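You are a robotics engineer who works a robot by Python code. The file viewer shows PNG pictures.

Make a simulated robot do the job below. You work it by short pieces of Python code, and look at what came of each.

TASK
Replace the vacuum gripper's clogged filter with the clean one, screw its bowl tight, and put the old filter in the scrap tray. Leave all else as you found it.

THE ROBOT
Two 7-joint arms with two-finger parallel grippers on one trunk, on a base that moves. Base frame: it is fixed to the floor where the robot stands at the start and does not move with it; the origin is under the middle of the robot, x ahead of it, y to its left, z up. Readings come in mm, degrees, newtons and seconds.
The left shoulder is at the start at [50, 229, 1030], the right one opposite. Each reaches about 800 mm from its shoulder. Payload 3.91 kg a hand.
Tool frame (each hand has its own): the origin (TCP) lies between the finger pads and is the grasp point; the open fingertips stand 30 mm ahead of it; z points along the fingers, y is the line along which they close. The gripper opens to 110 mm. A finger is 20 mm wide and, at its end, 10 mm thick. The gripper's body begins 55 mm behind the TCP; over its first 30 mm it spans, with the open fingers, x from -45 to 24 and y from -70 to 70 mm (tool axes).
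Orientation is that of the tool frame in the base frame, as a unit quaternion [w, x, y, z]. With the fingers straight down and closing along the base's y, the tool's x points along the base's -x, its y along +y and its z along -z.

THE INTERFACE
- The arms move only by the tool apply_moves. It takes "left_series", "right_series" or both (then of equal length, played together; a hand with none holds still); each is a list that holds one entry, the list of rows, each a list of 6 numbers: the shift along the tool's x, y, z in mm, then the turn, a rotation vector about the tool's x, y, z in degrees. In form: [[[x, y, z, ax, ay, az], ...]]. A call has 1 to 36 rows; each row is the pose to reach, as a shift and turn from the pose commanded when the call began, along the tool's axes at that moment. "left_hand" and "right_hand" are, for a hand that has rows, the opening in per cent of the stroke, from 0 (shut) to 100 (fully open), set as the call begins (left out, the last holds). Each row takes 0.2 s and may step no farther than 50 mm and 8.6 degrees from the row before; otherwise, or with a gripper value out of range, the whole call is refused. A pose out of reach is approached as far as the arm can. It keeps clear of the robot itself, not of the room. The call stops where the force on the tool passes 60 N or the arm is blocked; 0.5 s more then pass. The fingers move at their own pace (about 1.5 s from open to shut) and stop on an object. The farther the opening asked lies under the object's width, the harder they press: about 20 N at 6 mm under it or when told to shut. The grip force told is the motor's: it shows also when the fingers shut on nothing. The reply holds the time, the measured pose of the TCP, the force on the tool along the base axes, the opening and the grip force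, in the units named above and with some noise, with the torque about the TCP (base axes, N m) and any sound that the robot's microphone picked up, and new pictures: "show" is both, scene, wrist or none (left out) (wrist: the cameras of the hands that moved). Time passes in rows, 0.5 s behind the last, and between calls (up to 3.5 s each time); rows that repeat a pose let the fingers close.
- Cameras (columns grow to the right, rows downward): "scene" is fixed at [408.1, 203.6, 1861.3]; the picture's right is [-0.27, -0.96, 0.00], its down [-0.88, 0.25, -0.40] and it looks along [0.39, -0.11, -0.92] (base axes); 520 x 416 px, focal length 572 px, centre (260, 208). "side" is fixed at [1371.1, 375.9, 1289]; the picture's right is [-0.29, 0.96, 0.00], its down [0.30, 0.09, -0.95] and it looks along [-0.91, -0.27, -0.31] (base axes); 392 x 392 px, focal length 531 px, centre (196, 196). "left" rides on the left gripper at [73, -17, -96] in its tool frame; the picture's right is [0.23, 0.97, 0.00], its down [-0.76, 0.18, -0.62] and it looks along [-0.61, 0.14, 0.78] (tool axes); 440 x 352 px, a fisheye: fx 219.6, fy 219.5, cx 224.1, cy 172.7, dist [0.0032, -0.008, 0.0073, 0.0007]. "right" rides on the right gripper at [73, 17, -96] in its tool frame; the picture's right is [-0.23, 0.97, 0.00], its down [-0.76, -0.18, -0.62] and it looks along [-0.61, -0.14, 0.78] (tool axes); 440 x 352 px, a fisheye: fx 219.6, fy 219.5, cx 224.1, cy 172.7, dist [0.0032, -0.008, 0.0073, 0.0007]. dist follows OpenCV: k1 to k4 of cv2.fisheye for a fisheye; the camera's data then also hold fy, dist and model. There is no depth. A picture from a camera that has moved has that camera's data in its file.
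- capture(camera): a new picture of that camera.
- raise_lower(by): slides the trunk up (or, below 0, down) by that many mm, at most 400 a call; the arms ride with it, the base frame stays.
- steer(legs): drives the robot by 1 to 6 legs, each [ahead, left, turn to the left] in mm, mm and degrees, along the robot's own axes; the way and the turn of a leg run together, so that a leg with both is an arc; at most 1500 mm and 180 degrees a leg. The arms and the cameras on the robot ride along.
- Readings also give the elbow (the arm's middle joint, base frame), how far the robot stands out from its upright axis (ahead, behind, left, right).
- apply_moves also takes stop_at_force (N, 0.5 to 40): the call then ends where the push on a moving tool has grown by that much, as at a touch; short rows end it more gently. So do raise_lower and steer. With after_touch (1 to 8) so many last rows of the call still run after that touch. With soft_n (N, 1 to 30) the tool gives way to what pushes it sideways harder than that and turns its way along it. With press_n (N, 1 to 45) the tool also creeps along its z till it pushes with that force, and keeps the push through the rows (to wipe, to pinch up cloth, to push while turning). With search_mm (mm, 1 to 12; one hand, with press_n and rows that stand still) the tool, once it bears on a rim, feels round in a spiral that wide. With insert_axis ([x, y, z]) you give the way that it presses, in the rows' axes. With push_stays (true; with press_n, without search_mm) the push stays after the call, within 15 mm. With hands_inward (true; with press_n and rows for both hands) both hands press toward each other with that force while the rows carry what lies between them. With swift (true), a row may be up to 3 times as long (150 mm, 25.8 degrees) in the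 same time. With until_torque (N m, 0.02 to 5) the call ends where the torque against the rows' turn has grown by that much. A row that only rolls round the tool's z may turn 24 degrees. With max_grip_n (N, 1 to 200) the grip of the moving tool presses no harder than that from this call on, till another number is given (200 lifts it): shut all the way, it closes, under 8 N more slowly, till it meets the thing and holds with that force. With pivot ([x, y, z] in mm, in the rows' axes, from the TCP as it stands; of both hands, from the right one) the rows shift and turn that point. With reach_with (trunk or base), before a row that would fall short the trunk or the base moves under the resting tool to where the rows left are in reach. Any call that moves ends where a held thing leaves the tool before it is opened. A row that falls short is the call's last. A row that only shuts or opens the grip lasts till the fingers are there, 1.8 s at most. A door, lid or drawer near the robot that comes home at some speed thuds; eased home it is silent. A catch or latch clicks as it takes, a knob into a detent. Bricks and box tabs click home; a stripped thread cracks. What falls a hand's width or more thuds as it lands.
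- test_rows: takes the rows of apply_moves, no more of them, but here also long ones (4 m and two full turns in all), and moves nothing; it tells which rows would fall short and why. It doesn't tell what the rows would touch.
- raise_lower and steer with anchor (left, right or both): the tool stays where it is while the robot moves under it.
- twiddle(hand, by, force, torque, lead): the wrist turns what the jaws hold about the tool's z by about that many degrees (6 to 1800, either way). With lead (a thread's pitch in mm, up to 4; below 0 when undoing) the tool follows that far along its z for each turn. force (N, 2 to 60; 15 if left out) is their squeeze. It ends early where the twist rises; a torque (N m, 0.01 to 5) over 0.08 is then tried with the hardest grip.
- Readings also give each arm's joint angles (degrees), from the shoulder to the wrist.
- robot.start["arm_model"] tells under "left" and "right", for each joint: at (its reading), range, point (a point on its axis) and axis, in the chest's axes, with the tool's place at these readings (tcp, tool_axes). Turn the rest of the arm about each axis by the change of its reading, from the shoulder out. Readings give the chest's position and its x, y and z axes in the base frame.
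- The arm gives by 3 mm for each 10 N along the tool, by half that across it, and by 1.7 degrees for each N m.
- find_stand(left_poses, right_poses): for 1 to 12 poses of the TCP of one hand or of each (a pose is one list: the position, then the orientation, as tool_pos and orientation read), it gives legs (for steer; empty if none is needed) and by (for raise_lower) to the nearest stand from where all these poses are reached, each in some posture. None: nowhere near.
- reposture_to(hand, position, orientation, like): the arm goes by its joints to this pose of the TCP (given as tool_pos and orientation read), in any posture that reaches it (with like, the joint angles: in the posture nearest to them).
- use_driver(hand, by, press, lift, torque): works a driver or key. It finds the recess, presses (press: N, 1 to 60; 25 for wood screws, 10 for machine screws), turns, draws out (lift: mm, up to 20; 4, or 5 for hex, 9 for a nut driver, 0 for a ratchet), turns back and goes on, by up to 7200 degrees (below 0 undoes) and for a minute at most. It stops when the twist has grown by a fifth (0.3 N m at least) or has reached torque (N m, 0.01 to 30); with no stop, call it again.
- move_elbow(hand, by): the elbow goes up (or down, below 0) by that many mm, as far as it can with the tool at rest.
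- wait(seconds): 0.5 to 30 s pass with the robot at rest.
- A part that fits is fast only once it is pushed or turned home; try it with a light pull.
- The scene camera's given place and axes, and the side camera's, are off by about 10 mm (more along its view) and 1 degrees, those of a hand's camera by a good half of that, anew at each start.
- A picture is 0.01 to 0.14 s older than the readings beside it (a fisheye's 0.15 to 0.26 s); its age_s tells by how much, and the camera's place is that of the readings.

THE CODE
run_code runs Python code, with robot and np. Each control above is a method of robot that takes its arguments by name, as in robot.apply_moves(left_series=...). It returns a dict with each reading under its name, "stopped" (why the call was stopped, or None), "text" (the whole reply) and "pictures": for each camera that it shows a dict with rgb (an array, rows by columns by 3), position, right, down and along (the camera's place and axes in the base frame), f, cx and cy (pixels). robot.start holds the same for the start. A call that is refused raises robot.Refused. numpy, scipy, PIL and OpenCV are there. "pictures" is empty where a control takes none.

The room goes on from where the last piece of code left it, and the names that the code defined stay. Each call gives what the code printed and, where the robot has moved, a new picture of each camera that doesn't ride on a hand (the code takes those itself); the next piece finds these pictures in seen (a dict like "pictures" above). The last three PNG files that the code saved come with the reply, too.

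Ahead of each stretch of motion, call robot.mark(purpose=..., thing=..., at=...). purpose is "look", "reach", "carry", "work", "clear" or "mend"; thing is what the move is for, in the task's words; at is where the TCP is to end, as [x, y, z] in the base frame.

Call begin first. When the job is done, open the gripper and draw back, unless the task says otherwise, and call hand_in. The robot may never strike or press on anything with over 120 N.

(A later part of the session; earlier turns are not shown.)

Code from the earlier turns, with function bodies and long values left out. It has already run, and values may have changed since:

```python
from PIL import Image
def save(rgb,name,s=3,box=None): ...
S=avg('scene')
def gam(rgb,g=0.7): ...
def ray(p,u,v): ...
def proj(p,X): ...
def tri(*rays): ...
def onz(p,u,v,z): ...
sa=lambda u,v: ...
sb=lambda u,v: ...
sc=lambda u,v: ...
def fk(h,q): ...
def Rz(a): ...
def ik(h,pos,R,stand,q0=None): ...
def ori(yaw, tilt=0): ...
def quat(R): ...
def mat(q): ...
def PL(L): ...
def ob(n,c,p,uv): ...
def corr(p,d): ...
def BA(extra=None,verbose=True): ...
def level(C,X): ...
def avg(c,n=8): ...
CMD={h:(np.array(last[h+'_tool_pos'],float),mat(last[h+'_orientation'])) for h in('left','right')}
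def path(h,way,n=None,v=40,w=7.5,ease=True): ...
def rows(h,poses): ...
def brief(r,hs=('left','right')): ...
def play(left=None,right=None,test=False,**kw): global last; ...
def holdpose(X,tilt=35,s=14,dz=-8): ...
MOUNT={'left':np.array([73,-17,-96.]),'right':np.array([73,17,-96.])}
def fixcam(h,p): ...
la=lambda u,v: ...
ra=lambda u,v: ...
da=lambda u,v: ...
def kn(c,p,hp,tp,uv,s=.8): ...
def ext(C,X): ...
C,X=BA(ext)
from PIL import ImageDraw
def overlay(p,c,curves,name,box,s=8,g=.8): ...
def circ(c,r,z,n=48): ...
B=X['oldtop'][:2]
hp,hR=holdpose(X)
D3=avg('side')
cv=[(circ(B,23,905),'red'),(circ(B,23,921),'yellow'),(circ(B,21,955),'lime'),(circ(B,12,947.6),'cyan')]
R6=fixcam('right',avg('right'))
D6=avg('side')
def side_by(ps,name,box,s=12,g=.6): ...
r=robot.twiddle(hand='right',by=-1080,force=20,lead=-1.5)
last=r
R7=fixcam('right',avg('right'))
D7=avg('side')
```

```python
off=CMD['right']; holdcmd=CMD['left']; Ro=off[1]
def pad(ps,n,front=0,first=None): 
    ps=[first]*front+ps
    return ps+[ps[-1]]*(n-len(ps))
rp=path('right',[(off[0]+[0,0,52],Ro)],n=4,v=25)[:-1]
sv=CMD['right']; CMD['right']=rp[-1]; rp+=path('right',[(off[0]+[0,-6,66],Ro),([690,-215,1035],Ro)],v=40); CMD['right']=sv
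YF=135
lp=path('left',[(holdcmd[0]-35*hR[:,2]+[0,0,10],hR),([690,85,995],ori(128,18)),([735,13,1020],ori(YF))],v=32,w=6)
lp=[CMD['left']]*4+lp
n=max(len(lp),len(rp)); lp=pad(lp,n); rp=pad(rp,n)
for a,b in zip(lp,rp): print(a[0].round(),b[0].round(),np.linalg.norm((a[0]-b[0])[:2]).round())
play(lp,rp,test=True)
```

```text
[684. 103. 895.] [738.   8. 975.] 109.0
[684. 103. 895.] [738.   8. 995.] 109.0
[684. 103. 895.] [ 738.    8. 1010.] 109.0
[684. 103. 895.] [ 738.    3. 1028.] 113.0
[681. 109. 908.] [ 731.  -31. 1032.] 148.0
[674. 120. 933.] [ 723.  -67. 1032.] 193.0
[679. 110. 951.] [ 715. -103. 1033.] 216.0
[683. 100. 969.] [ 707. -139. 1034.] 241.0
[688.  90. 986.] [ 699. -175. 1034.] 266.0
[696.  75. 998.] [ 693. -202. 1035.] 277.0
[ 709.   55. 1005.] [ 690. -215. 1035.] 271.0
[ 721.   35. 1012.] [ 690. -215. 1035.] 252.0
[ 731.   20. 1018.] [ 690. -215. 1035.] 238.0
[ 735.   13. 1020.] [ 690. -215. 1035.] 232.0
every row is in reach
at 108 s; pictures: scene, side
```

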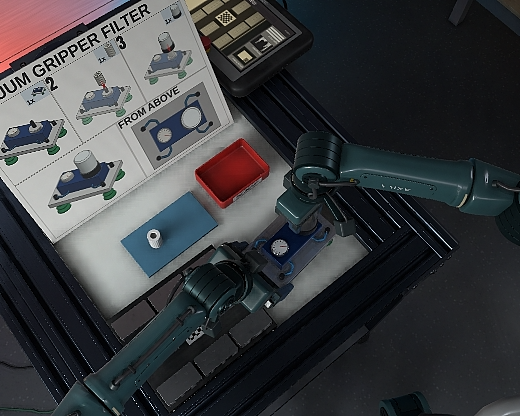

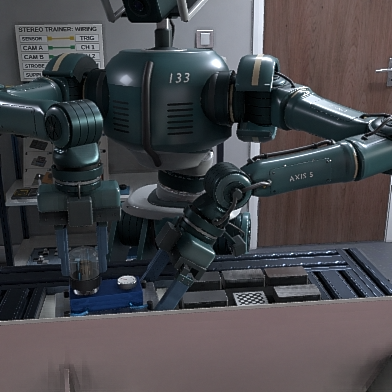

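```python
robot.mark(purpose='carry',thing="bowl (off and aside); left hand on to the clogged filter",at=[690,-215,1035])
r=play(lp,rp,left_hand=100)
L8=fixcam('left',avg('left')); D8=avg('side'); R8=fixcam('right',avg('right'))
fv=[(circ(B,12,947.6),'cyan'),(circ(B,12,909.2),'yellow')]
overlay(L8,'left',fv,'b.png',(150,30,330,180),7); overlay(D8,'side',fv,'a.png',(45,230,145,320),10); save(gam(R8['rgb']),'c.png',6,(130,70,330,240))
```

```text
t 111.1 stopped None
left [735.3, 13.2, 1018.5] cmd [ 735.   13. 1020.] yaw 135.1 z [ 0.004  0.    -1.   ] F [-1.1, -0.1, 0.1] M [0.01, -0.01, 0.03] w 110.2 g 0.0 q [98.5, 14.2, -89.4, 75.4, 97.0, -94.5, 14.4]
right [692.2, -215.9, 1037.7] cmd [ 690. -215. 1035.] yaw -150.6 z [ 0.002 -0.014 -1.   ] F [-0.2, -0.5, -1.1] M [-0.03, -0.03, 0.01] w 41.3 g 19.8 q [97.4, 43.8, -83.6, 100.1, -83.0, 101.0, -150.2]
  > left joints allow a turn about the tool's z of: [180.0, -160.0]
  > right joints allow a turn about the tool's z of: [320.0, -20.0]
at 111 s; pictures: scene, side, b.png, a.png, c.png
```

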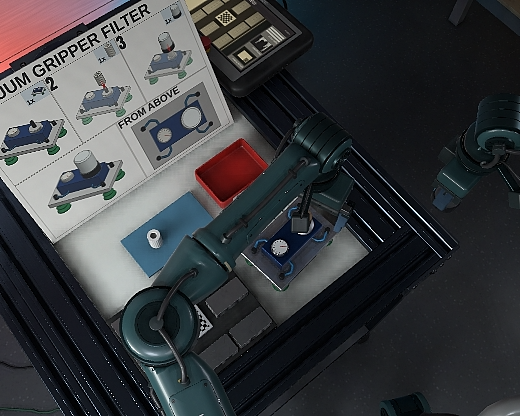

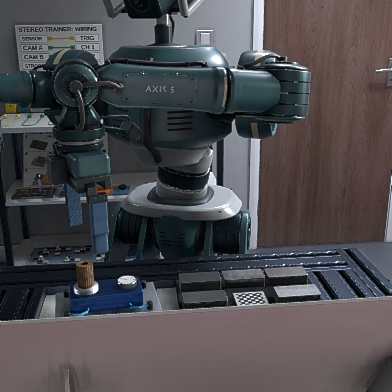

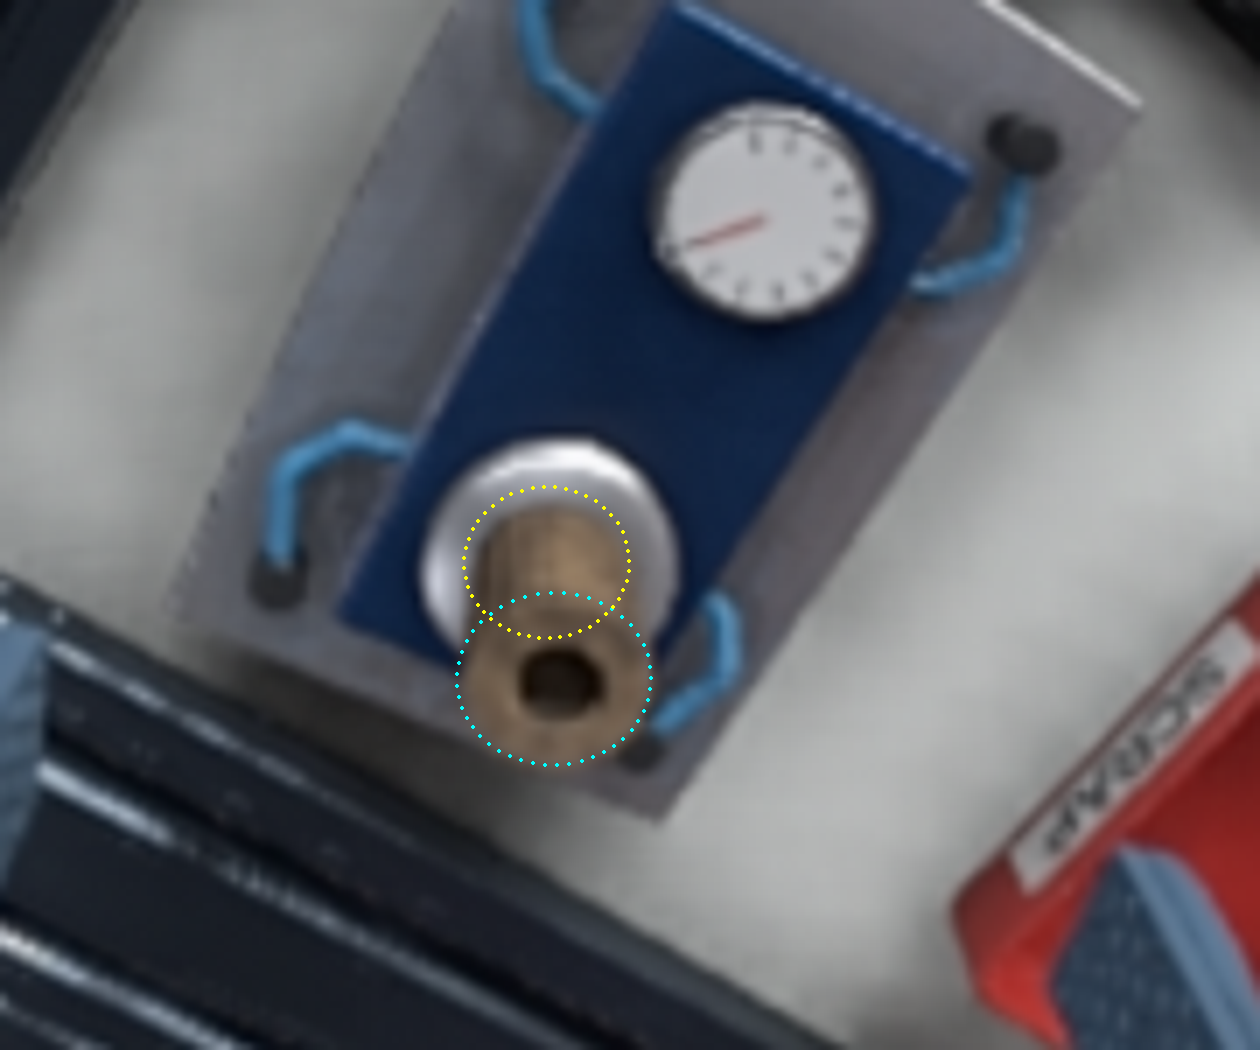

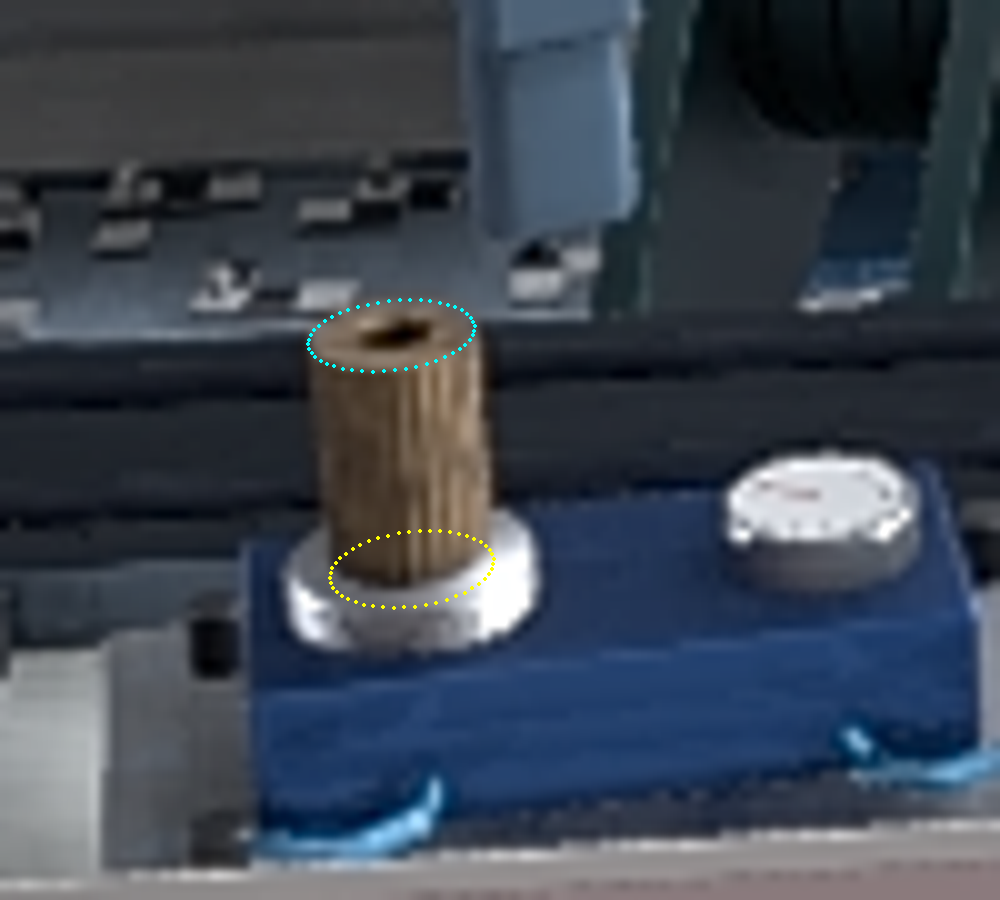

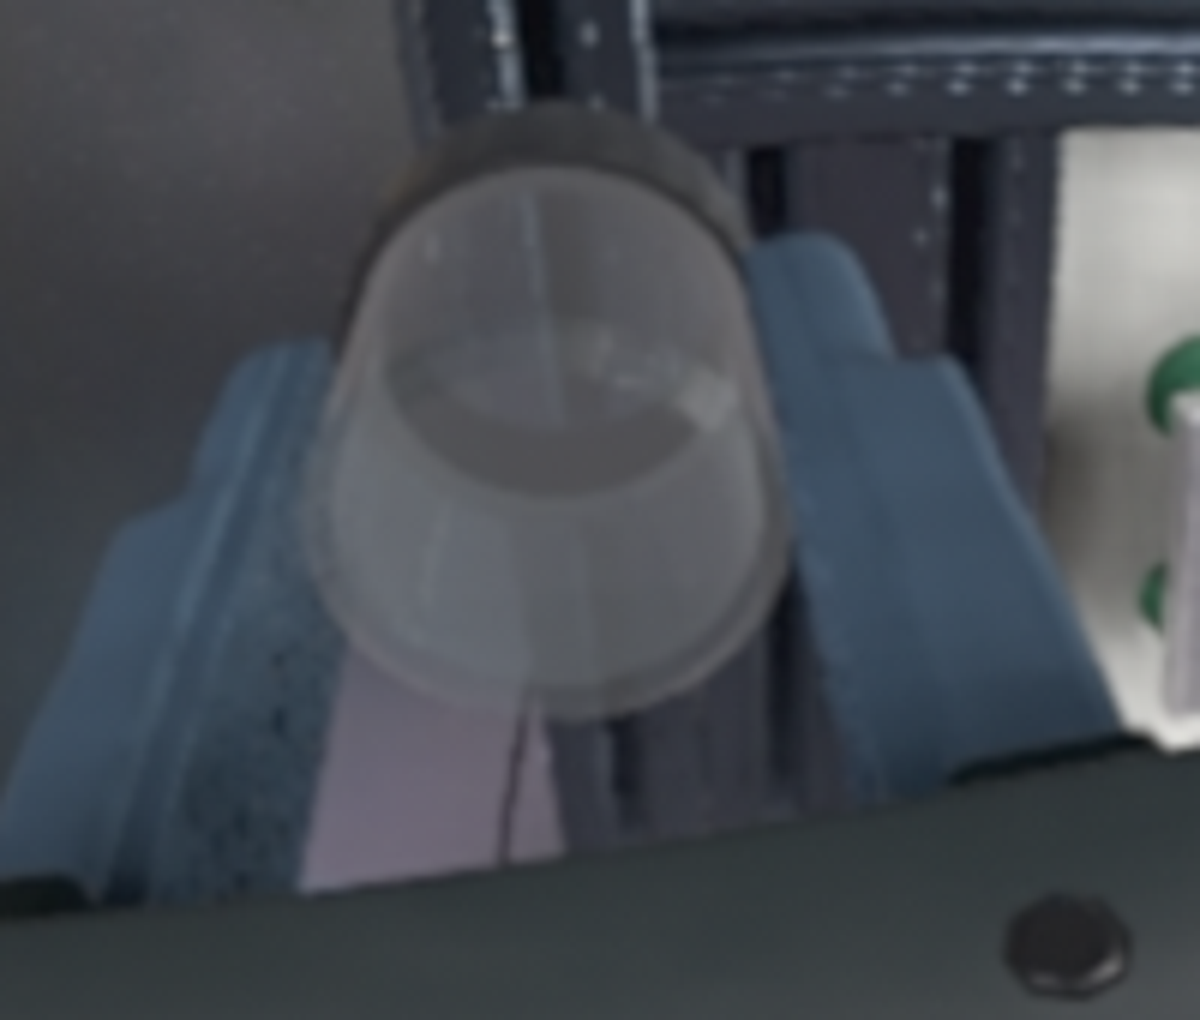

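```python
o=L8['t']-CMD['left'][0]; print(o)
Lc=corr(L8,C['left']); Fo=onz(Lc,150+561/7,30+684/7,947.5); print(Fo, tri(ray(Lc,150+561/7,30+684/7),ray(corr(D8,C['side']),45+39.6,230+33.5)))
robot.mark(purpose='reach',thing="clogged filter",at=[740,7.5,953])
tg=np.array([Fo[0],Fo[1],953])-o
lp=path('left',[(tg+[0,0,30],ori(YF)),(tg,ori(YF))],n=6,v=20)
r=play(lp,None,left_hand=42)
L9=fixcam('left',avg('left')); D9=avg('side')
fv=[(circ(Fo,12,947.5),'cyan'),(circ(Fo,12,912),'yellow')]
overlay(L9,'left',fv,'b.png',(130,70,330,240),7); overlay(D9,'side',fv,'a.png',(45,230,145,320),10)
```

```text
[ 0.70696555 -0.4603373  -0.67584387]
[740.3   7.7 947.5] (array([740. ,   8.1, 948. ]), [0.2, 0.2])
t 112.6 stopped None
left [739.3, 7.3, 953.8] cmd [739.6   8.2 953.7] yaw 135.1 z [ 0.004  0.    -1.   ] F [0.2, -0.3, 0.0] M [0.0, 0.0, 0.03] w 46.2 g 0.0 q [91.9, 13.4, -91.9, 75.1, 91.9, -89.1, 14.5]
right [692.2, -216.0, 1037.5] cmd [ 690. -215. 1035.] yaw -150.6 z [ 0.002 -0.014 -1.   ] F [0.1, 0.1, -0.5] M [-0.05, -0.03, 0.0] w 41.3 g 19.4 q [97.4, 43.8, -83.6, 100.1, -83.0, 101.0, -150.2]
  > left joints allow a turn about the tool's z of: [180.0, -160.0]
at 113 s; pictures: scene, side, b.png, a.png
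```

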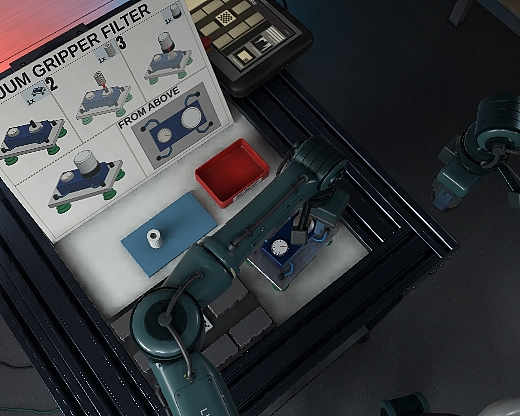

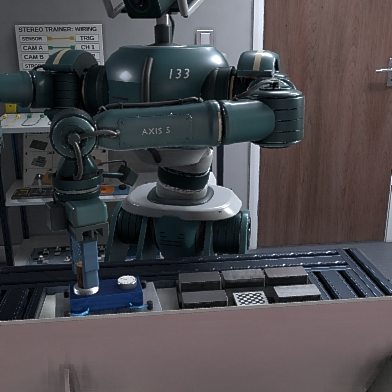

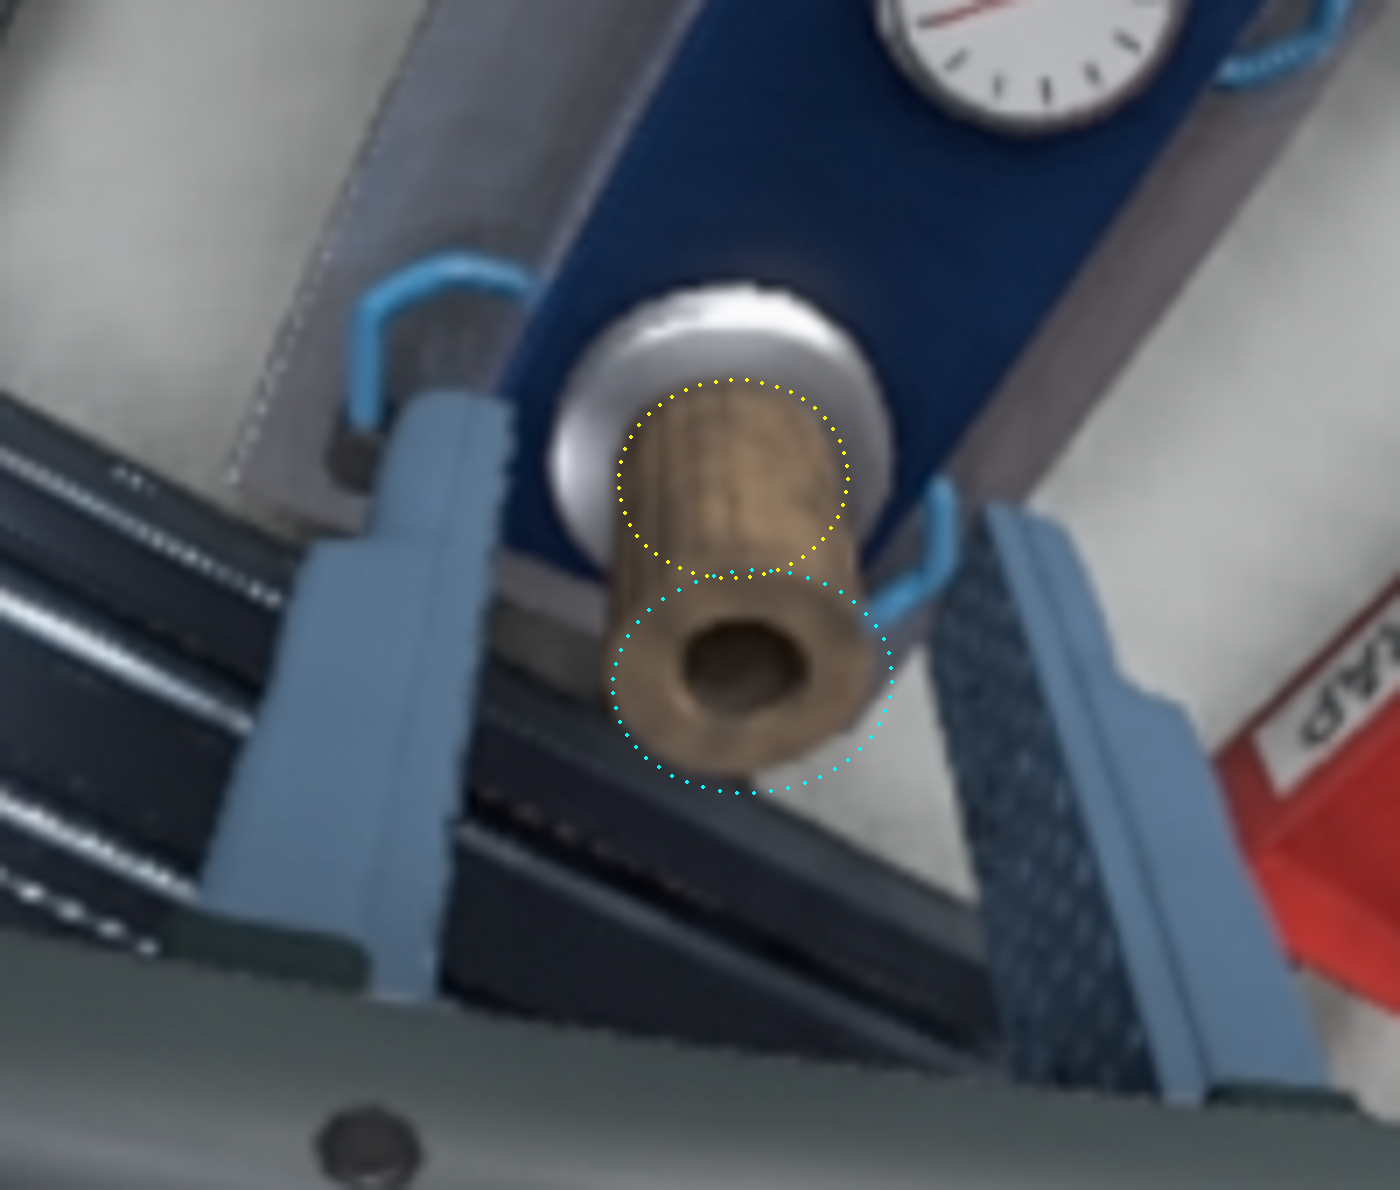

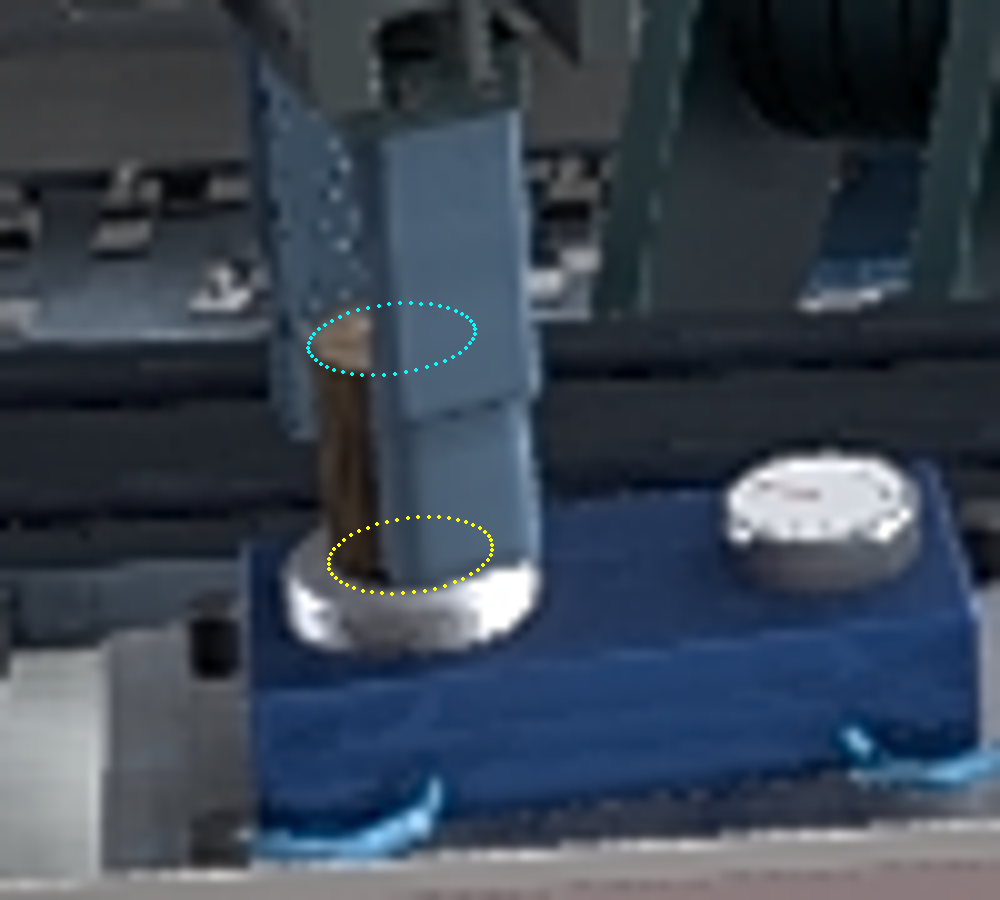

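```python
r=play([CMD['left']]*2,None,left_hand=0,max_grip_n=15)
stemcmd=CMD['left']
L10=fixcam('left',avg('left'))
robot.mark(purpose='work',thing="clogged filter (pull off its stem)",at=[740,7.5,988])
lp=path('left',[(stemcmd[0]+[0,0,34],stemcmd[1])],n=6,v=10)
r=play(lp,None,stop_at_force=10)
L11=fixcam('left',avg('left')); D11=avg('side')
side_by([L10,L11],'b.png',(180,90,290,200),7,.8); overlay(D11,'side',fv,'a.png',(45,220,145,320),10)
```

```text
t 114.0 stopped None
left [738.1, 6.7, 953.2] cmd [739.6   8.2 953.7] yaw 135.1 z [ 0.004  0.    -1.   ] F [-0.8, 0.3, 0.8] M [0.0, 0.01, -0.01] w 23.6 g 14.0 q [92.0, 13.4, -91.8, 75.1, 91.9, -89.1, 14.5]
right [692.2, -216.0, 1037.6] cmd [ 690. -215. 1035.] yaw -150.6 z [ 0.002 -0.014 -1.   ] F [0.6, 0.4, -0.3] M [-0.03, 0.0, 0.05] w 41.3 g 19.5 q [97.4, 43.8, -83.6, 100.1, -83.0, 101.0, -150.2]
  > left joints allow a turn about the tool's z of: [180.0, -160.0]
t 115.9 stopped None
left [739.4, 7.7, 988.1] cmd [739.6   8.2 987.7] yaw 135.1 z [ 0.004  0.    -1.   ] F [0.5, -0.4, -0.5] M [0.0, 0.0, 0.01] w 23.6 g 13.4 q [94.3, 13.4, -90.2, 74.8, 93.6, -91.8, 14.3]
right [692.2, -216.0, 1037.5] cmd [ 690. -215. 1035.] yaw -150.6 z [ 0.002 -0.014 -1.   ] F [-0.2, -0.4, -0.3] M [-0.03, 0.05, -0.02] w 41.3 g 19.0 q [96.7, 43.9, -83.9, 100.4, -83.6, 100.3, -150.2]
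  > left joints allow a turn about the tool's z of: [180.0, -160.0]
at 116 s; pictures: scene, side, b.png, a.png
```

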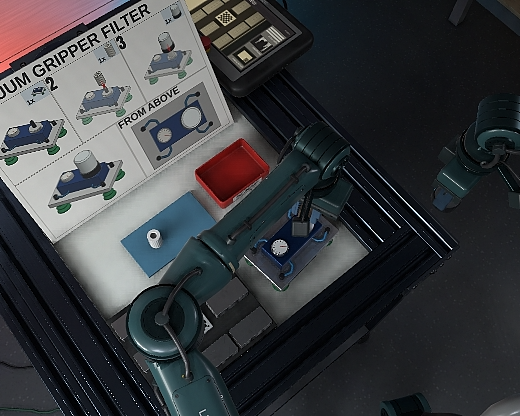

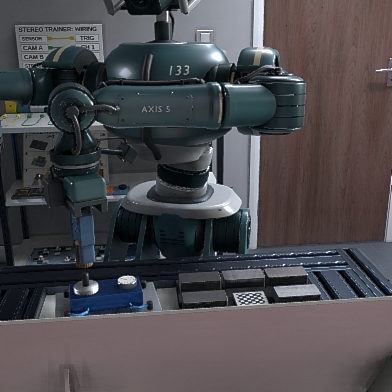

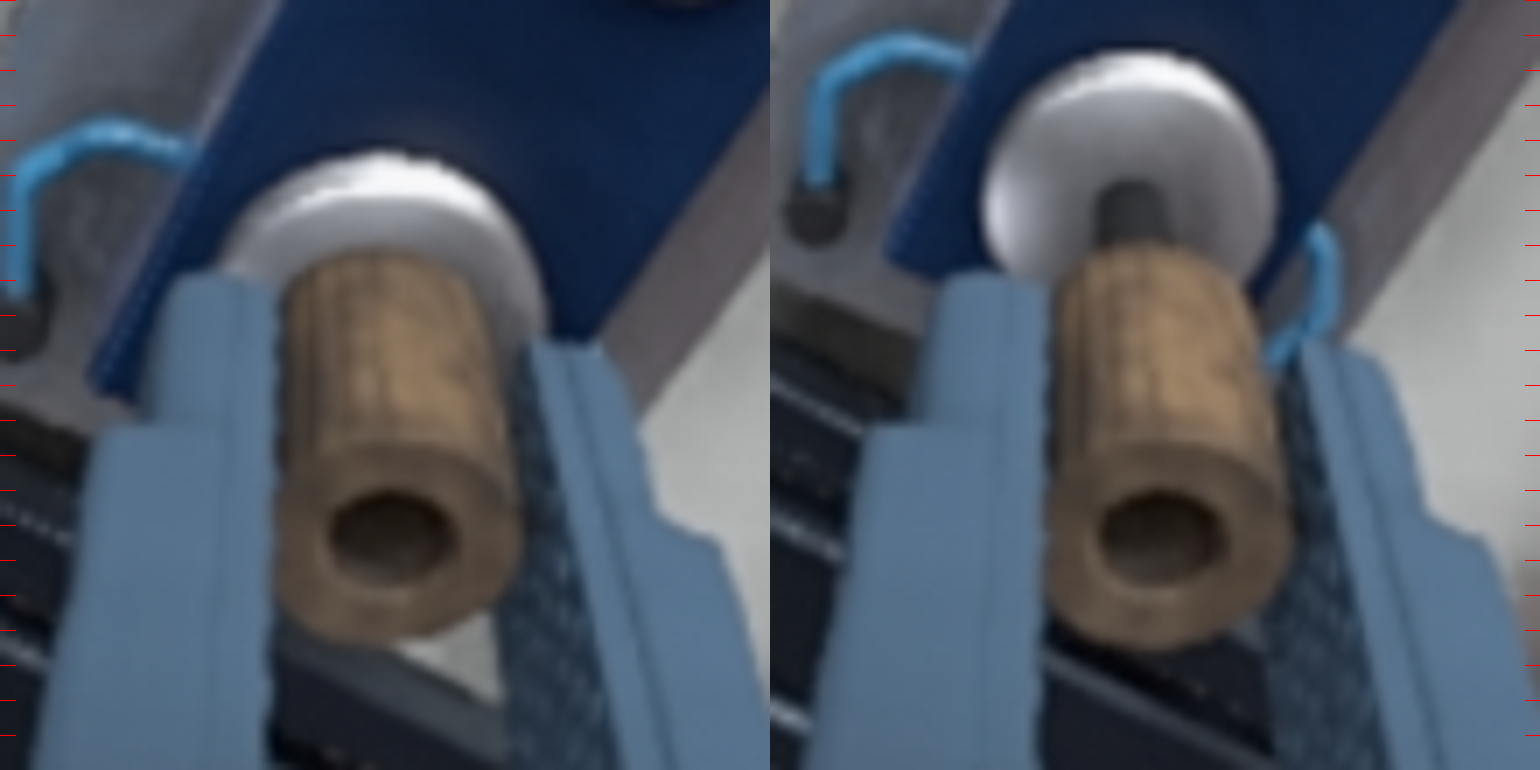

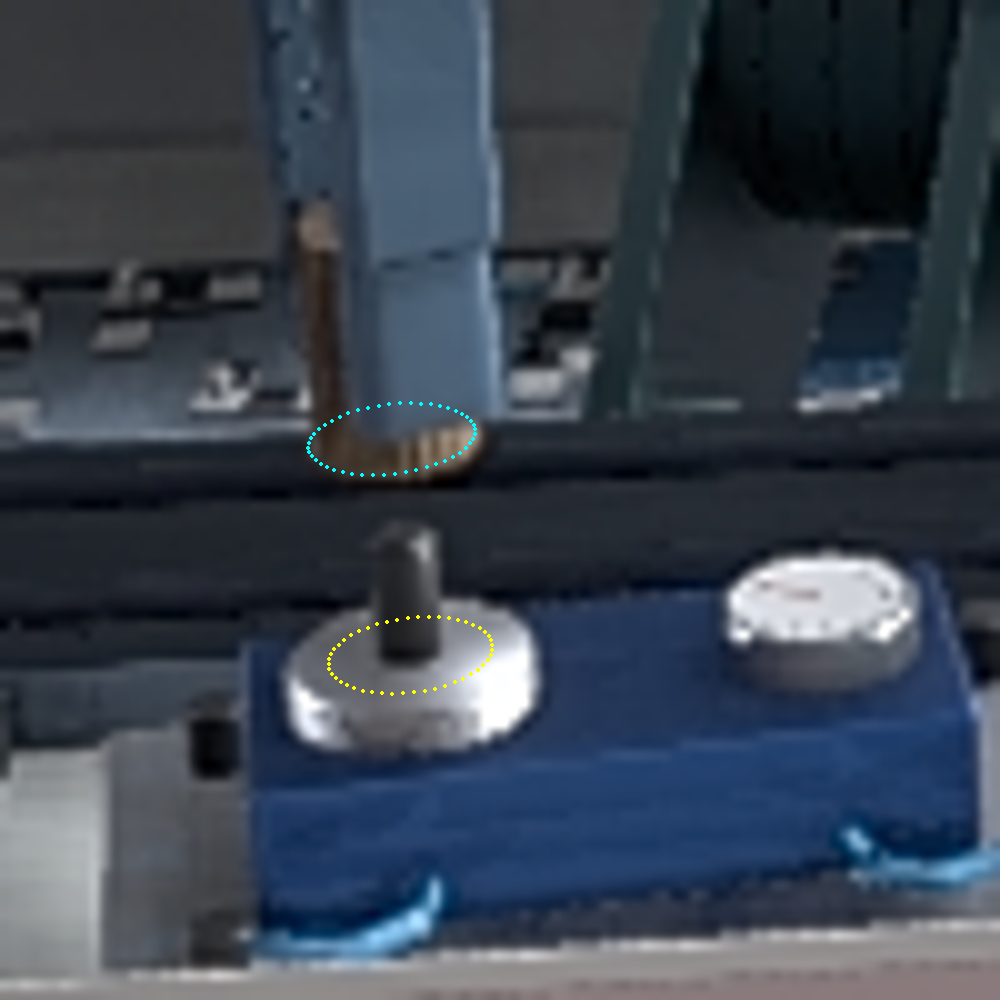

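```python
Sc=corr(S,C['scene'])
tc=np.array([onz(Sc,*sc(*a),871) for a in [(675,330),(1050,55),(1290,295),(900,585)]]); print(tc,tc.mean(0))
tb=onz(Sc,*sc(905,632),848); print('outer bottom',tb)
ctr=tc.mean(0); Rt=ori(175,17)
bot=np.array([ctr[0]-6,ctr[1]+3,856.0]); tp=bot-41*Rt[:,2]; print(tp, ik('left',tp,Rt,(223.8,-38.2,2.1,1131)))
lp=path('left',[([755,15,994],ori(139,2)),([845,80,965],ori(168,14)),(tp+[-3,0,28],Rt),(tp,Rt)],v=32,w=7)
for a in lp: print(a[0].round(),(a[0]+41*a[1][:,2]).round())
play(lp,None,test=True)
```

```text
[[910.2 165.9 871. ]
 [958.8  60.9 871. ]
 [880.6  23.2 871. ]
 [832.5 131.2 871. ]] [895.525  95.3   871.   ]
outer bottom [830.4 131.5 848. ]
[877.58337517  99.3447568  895.20849499] (array([  89.,   14., -101.,   52.,   87.,  -66.,   33.]), 0.0, array([ 569.,  259., 1123.]))
[750.  13. 992.] [751.  12. 951.]
[769.  25. 989.] [772.  24. 949.]
[787.  38. 984.] [791.  36. 943.]
[805.  51. 978.] [811.  49. 937.]
[823.  64. 972.] [831.  62. 932.]
[841.  77. 966.] [851.  75. 926.]
[857.  88. 948.] [868.  86. 908.]
[873.  98. 926.] [885.  97. 887.]
[877.  99. 905.] [888.  98. 866.]
[878.  99. 895.] [890.  98. 856.]
every row is in reach
at 116 s; pictures: scene, side
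```

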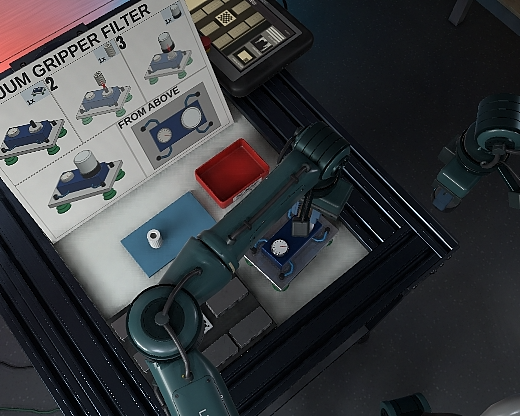

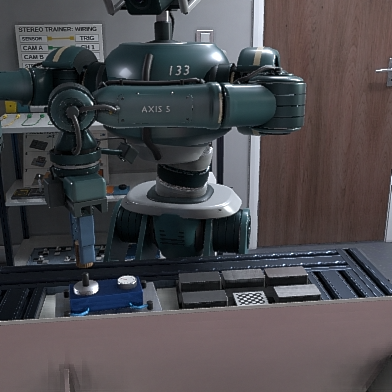

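```python
Rt=ori(175,12); bot=np.array([ctr[0]-6,ctr[1]+3,854.5]); tp=bot-41*Rt[:,2]; print(tp, ik('left',tp,Rt,(223.8,-38.2,2.1,1131)))
lp=path('left',[([755,15,994],ori(139,2)),([848,80,965],ori(168,10)),(tp+[-3,0,28],Rt),(tp,Rt)],v=30,w=7)
robot.mark(purpose='carry',thing="clogged filter to the scrap tray",at=[float(x) for x in tp.round()])
r=play(lp,None)
L12=fixcam('left',avg('left')); save(gam(L12['rgb'],.8),'b.png',3)
```

```text
[881.03305851  99.04294861 894.60405163] (array([  89.,    9., -100.,   41.,   92.,  -71.,   26.]), 0.0, array([ 573.,  232., 1120.]))
t 118.4 stopped None
left [879.5, 98.1, 895.4] cmd [881.   99.  894.6] yaw 175.1 z [ 0.212 -0.021 -0.977] F [-0.1, -0.5, -0.9] M [0.02, -0.03, 0.02] w 23.6 g 13.3 q [84.4, 9.3, -91.7, 41.1, 83.0, -73.0, 25.9]
right [692.2, -215.9, 1037.6] cmd [ 690. -215. 1035.] yaw -150.6 z [ 0.002 -0.014 -1.   ] F [0.1, -0.1, 0.2] M [0.01, 0.0, 0.0] w 41.3 g 19.4 q [96.9, 43.9, -83.8, 100.3, -83.5, 100.4, -150.2]
  > left joints allow a turn about the tool's z of: [190.0, -140.0]
at 118 s; pictures: scene, side, b.png
```

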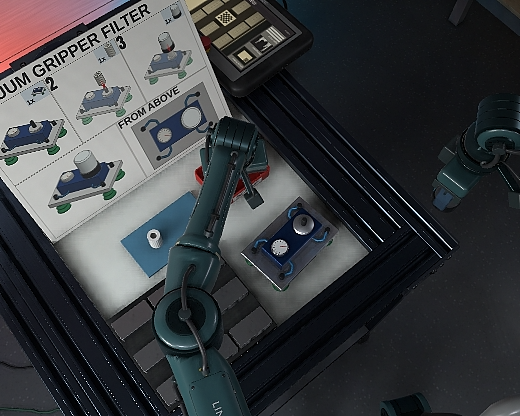

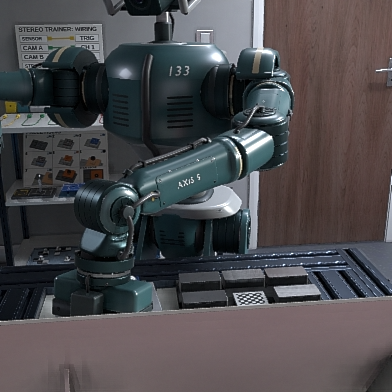

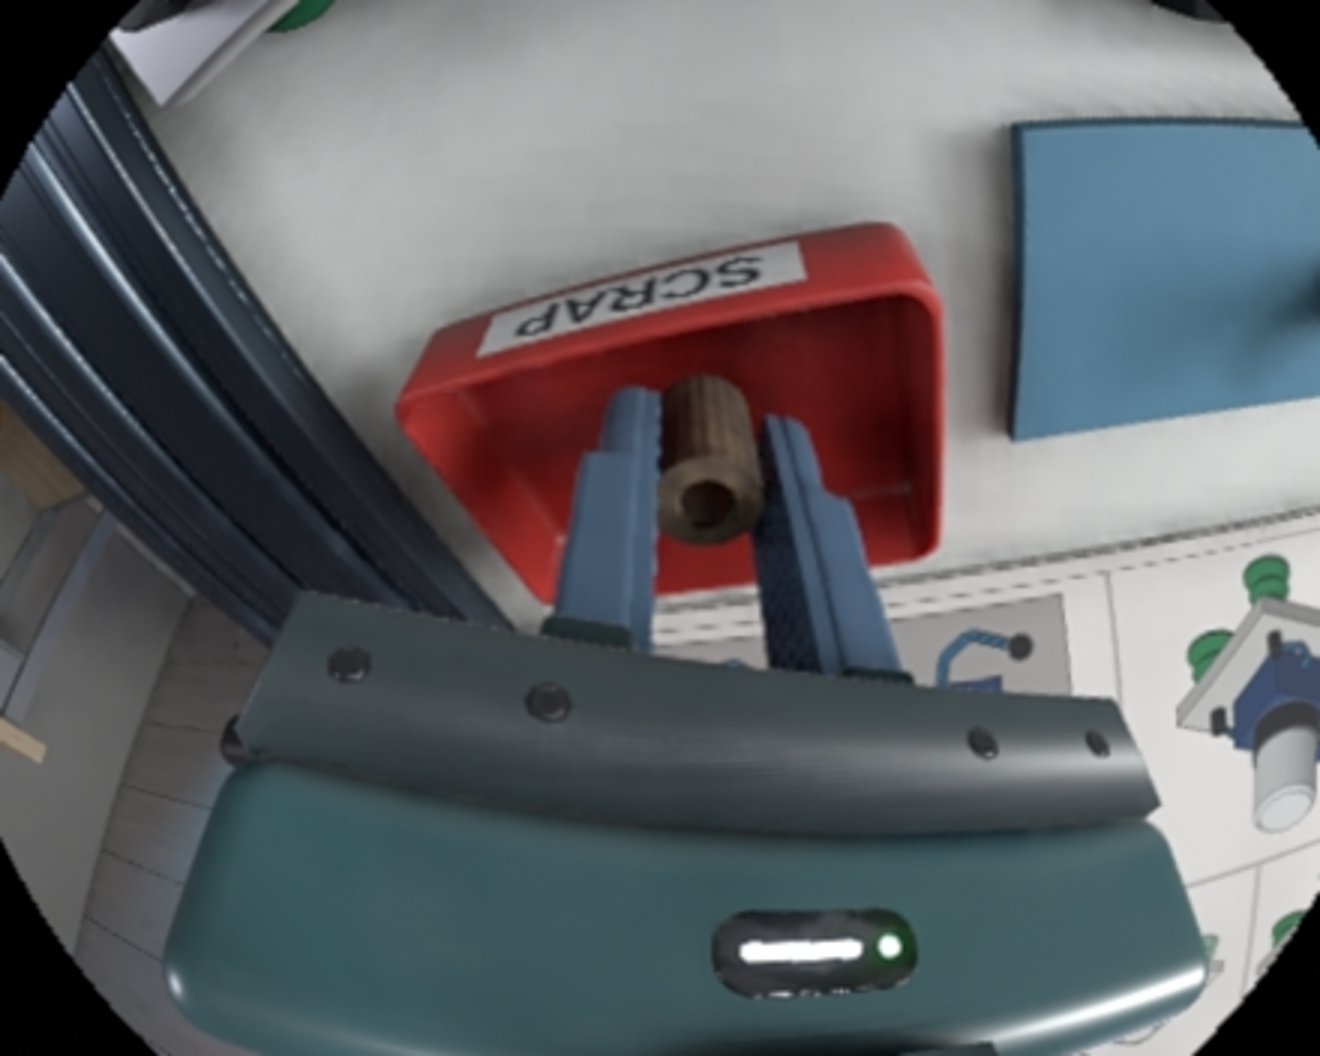

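```python
robot.mark(purpose='clear',thing="clogged filter (let go in the scrap tray)",at=[873,100,940])
lp=[CMD['left']]*3+path('left',[(CMD['left'][0]+[-8,1,42],Rt)],n=2,v=25,ease=False)
sv=CMD['left']; CMD['left']=lp[-1]; lp2=path('left',[([850,140,958],ori(163,8)),([797,260,952],ori(YF))],v=34,w=7); CMD['left']=sv
r=play(lp+lp2,None,left_hand=42)
L13=fixcam('left',avg('left')); Fn=X['newtop']
overlay(L13,'left',[(circ(Fn,12,Fn[2]),'cyan'),(circ(Fn,12,851),'yellow')],'b.png',(170,50,290,170),9); save(gam(L13['rgb'],.8),'a.png',3)
```

```text
t 121.8 stopped None
left [796.1, 256.6, 954.2] cmd [797. 260. 952.] yaw 134.8 z [ 0.002 -0.005 -1.   ] F [1.1, 0.0, -0.1] M [0.01, 0.0, -0.01] w 46.5 g 0.1 q [89.6, 37.3, -90.2, 65.3, 89.9, -89.2, -19.2]
right [692.1, -216.0, 1037.5] cmd [ 690. -215. 1035.] yaw -150.6 z [ 0.002 -0.014 -1.   ] F [0.1, 0.7, 0.0] M [-0.02, 0.0, 0.0] w 41.3 g 19.4 q [96.2, 44.1, -84.1, 100.6, -84.0, 99.9, -150.1]
  > left joints allow a turn about the tool's z of: [150.0, -190.0]
at 122 s; pictures: scene, side, b.png, a.png
```

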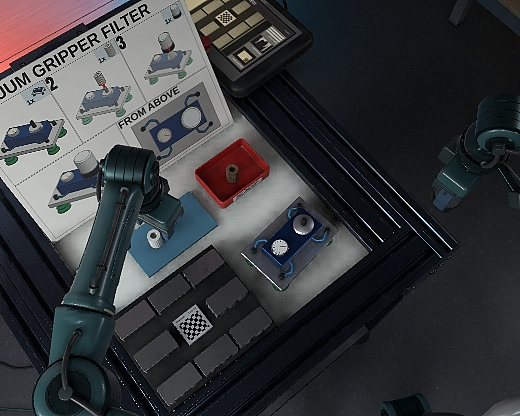

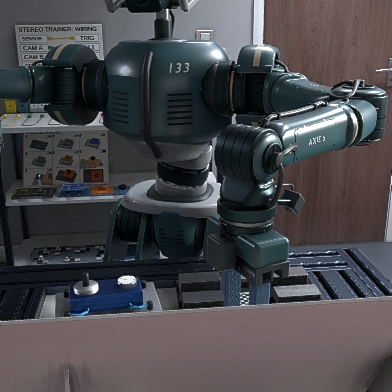

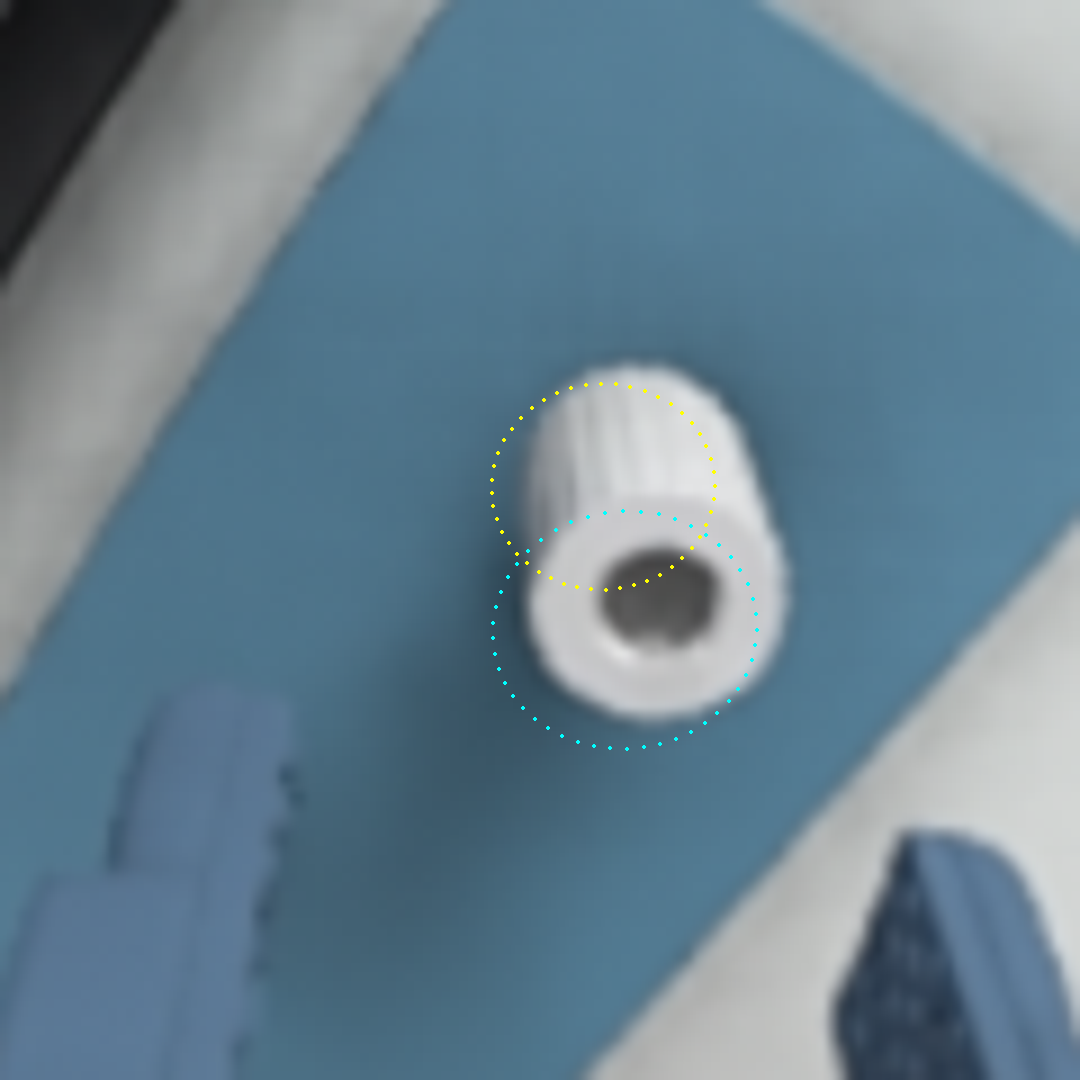

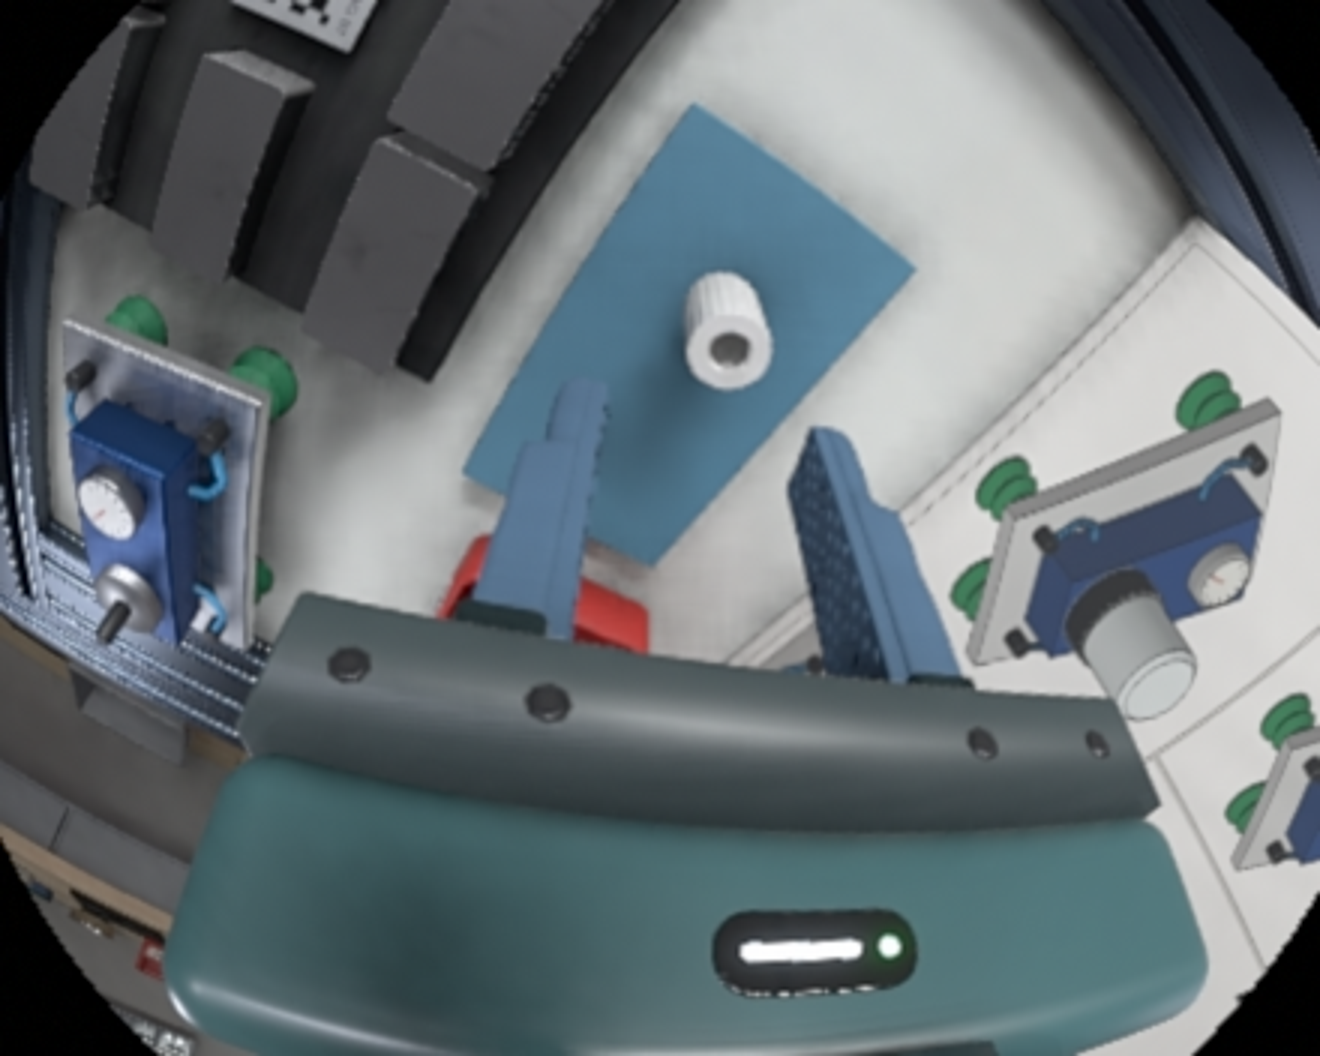

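```python
raw=avg('left',2); Rr=mat(last['left_orientation']); print(raw['position']-Rr@MOUNT['left'],last['left_tool_pos'],CMD['left'][0],L13['t'])
t=(raw['position']-Rr@MOUNT['left']+np.array(last['left_tool_pos']))/2; L13['t']=t; L13['position']=t+Rr@MOUNT['left']
ob('newtop','left',L13,(170+657/9,50+603/9))
for n,a in [('m4',(693,103)),('m1',(916,268)),('m3',(463,472)),('m2',(653,567))]: ob(n,'left',L13,(a[0]/3,a[1]/3))
C,X=BA(ext)
Fn=X['newtop']
overlay(L13,'left',[(circ(Fn,11.8,Fn[2]),'cyan'),(circ(Fn,11.8,Fn[2]-35.5),'yellow')],'b.png',(170,50,290,170),9)
```

```text
[798.12300887 259.30320485 954.34673847] [796.1, 256.6, 954.2] [797. 260. 952.] [797.07433629 258.63440162 953.51557949]
scene [ 4.51  0.72 15.16 -0.78  0.97 -0.48]
side [-2.23  1.25  0.85 -0.31 -0.24  0.52]
left [-7.97 -0.8  -6.55  0.43  0.12  0.29]
right [ 1.1   4.14 10.85 -0.1   0.12 -0.22]
pFH [726.7 124.3 878.9] [0.8 0.7 0.7] [0.3, 0.3, 0.4, 0.2]
pNH [643.6  74.6 878.7] [0.5 0.7 0.7] [0.2, 0.5, 0.4, 0.4, 0.2, 0.2]
pNL [721.5 -58.2 878.9] [0.7 0.7 0.8] [0.2, 0.4, 1.5, 0.7, 0.5]
pFL [805.4  -8.5 878.9] [0.7 0.7 0.8] [0.2, 0.2, 0.0]
gauge [708.5  59.6 912.3] [0.6 0.6 0.7] [0.0, 0.2, 2.3, 0.1, 0.5]
oldtop [739.7   7.7 947.9] [0.5 0.6 0.7] [0.1, 0.3, 0.1, 0.2]
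bFH [719.6  88.5 903.6] [0.5 0.6 0.8] [0.1, 0.6, 0.7, 0.5, 0.1]
bNH [678.5  64.5 904.6] [0.5 0.6 0.7] [0.3, 0.5, 2.1, 0.3, 0.5]
m1 [817.1 331.8 848.5] [0.8 0.7 1.2] [0.4, 0.9, 0.2, 0.5]
m2 [882.4 186.3 848.6] [1.1 0.8 1.2] [0.6, 0.4, 0.8, 0.6]
m3 [800.9 150.8 848.6] [0.9 0.8 1.2] [0.5, 0.3, 0.2, 0.5]
m4 [735.6 294.9 848.4] [0.7 0.7 1.3] [0.4, 0.9, 0.4, 0.5]
newtop [796.4 268.1 887. ] [0.8 0.6 1.2] [0.3, 0.8, 0.2, 0.4, 0.3]
chk [628.9 236.8 864.2] [1.  0.9 1.4] [0.9, 0.2, 0.8, 0.2]
at 122 s; pictures: b.png
```

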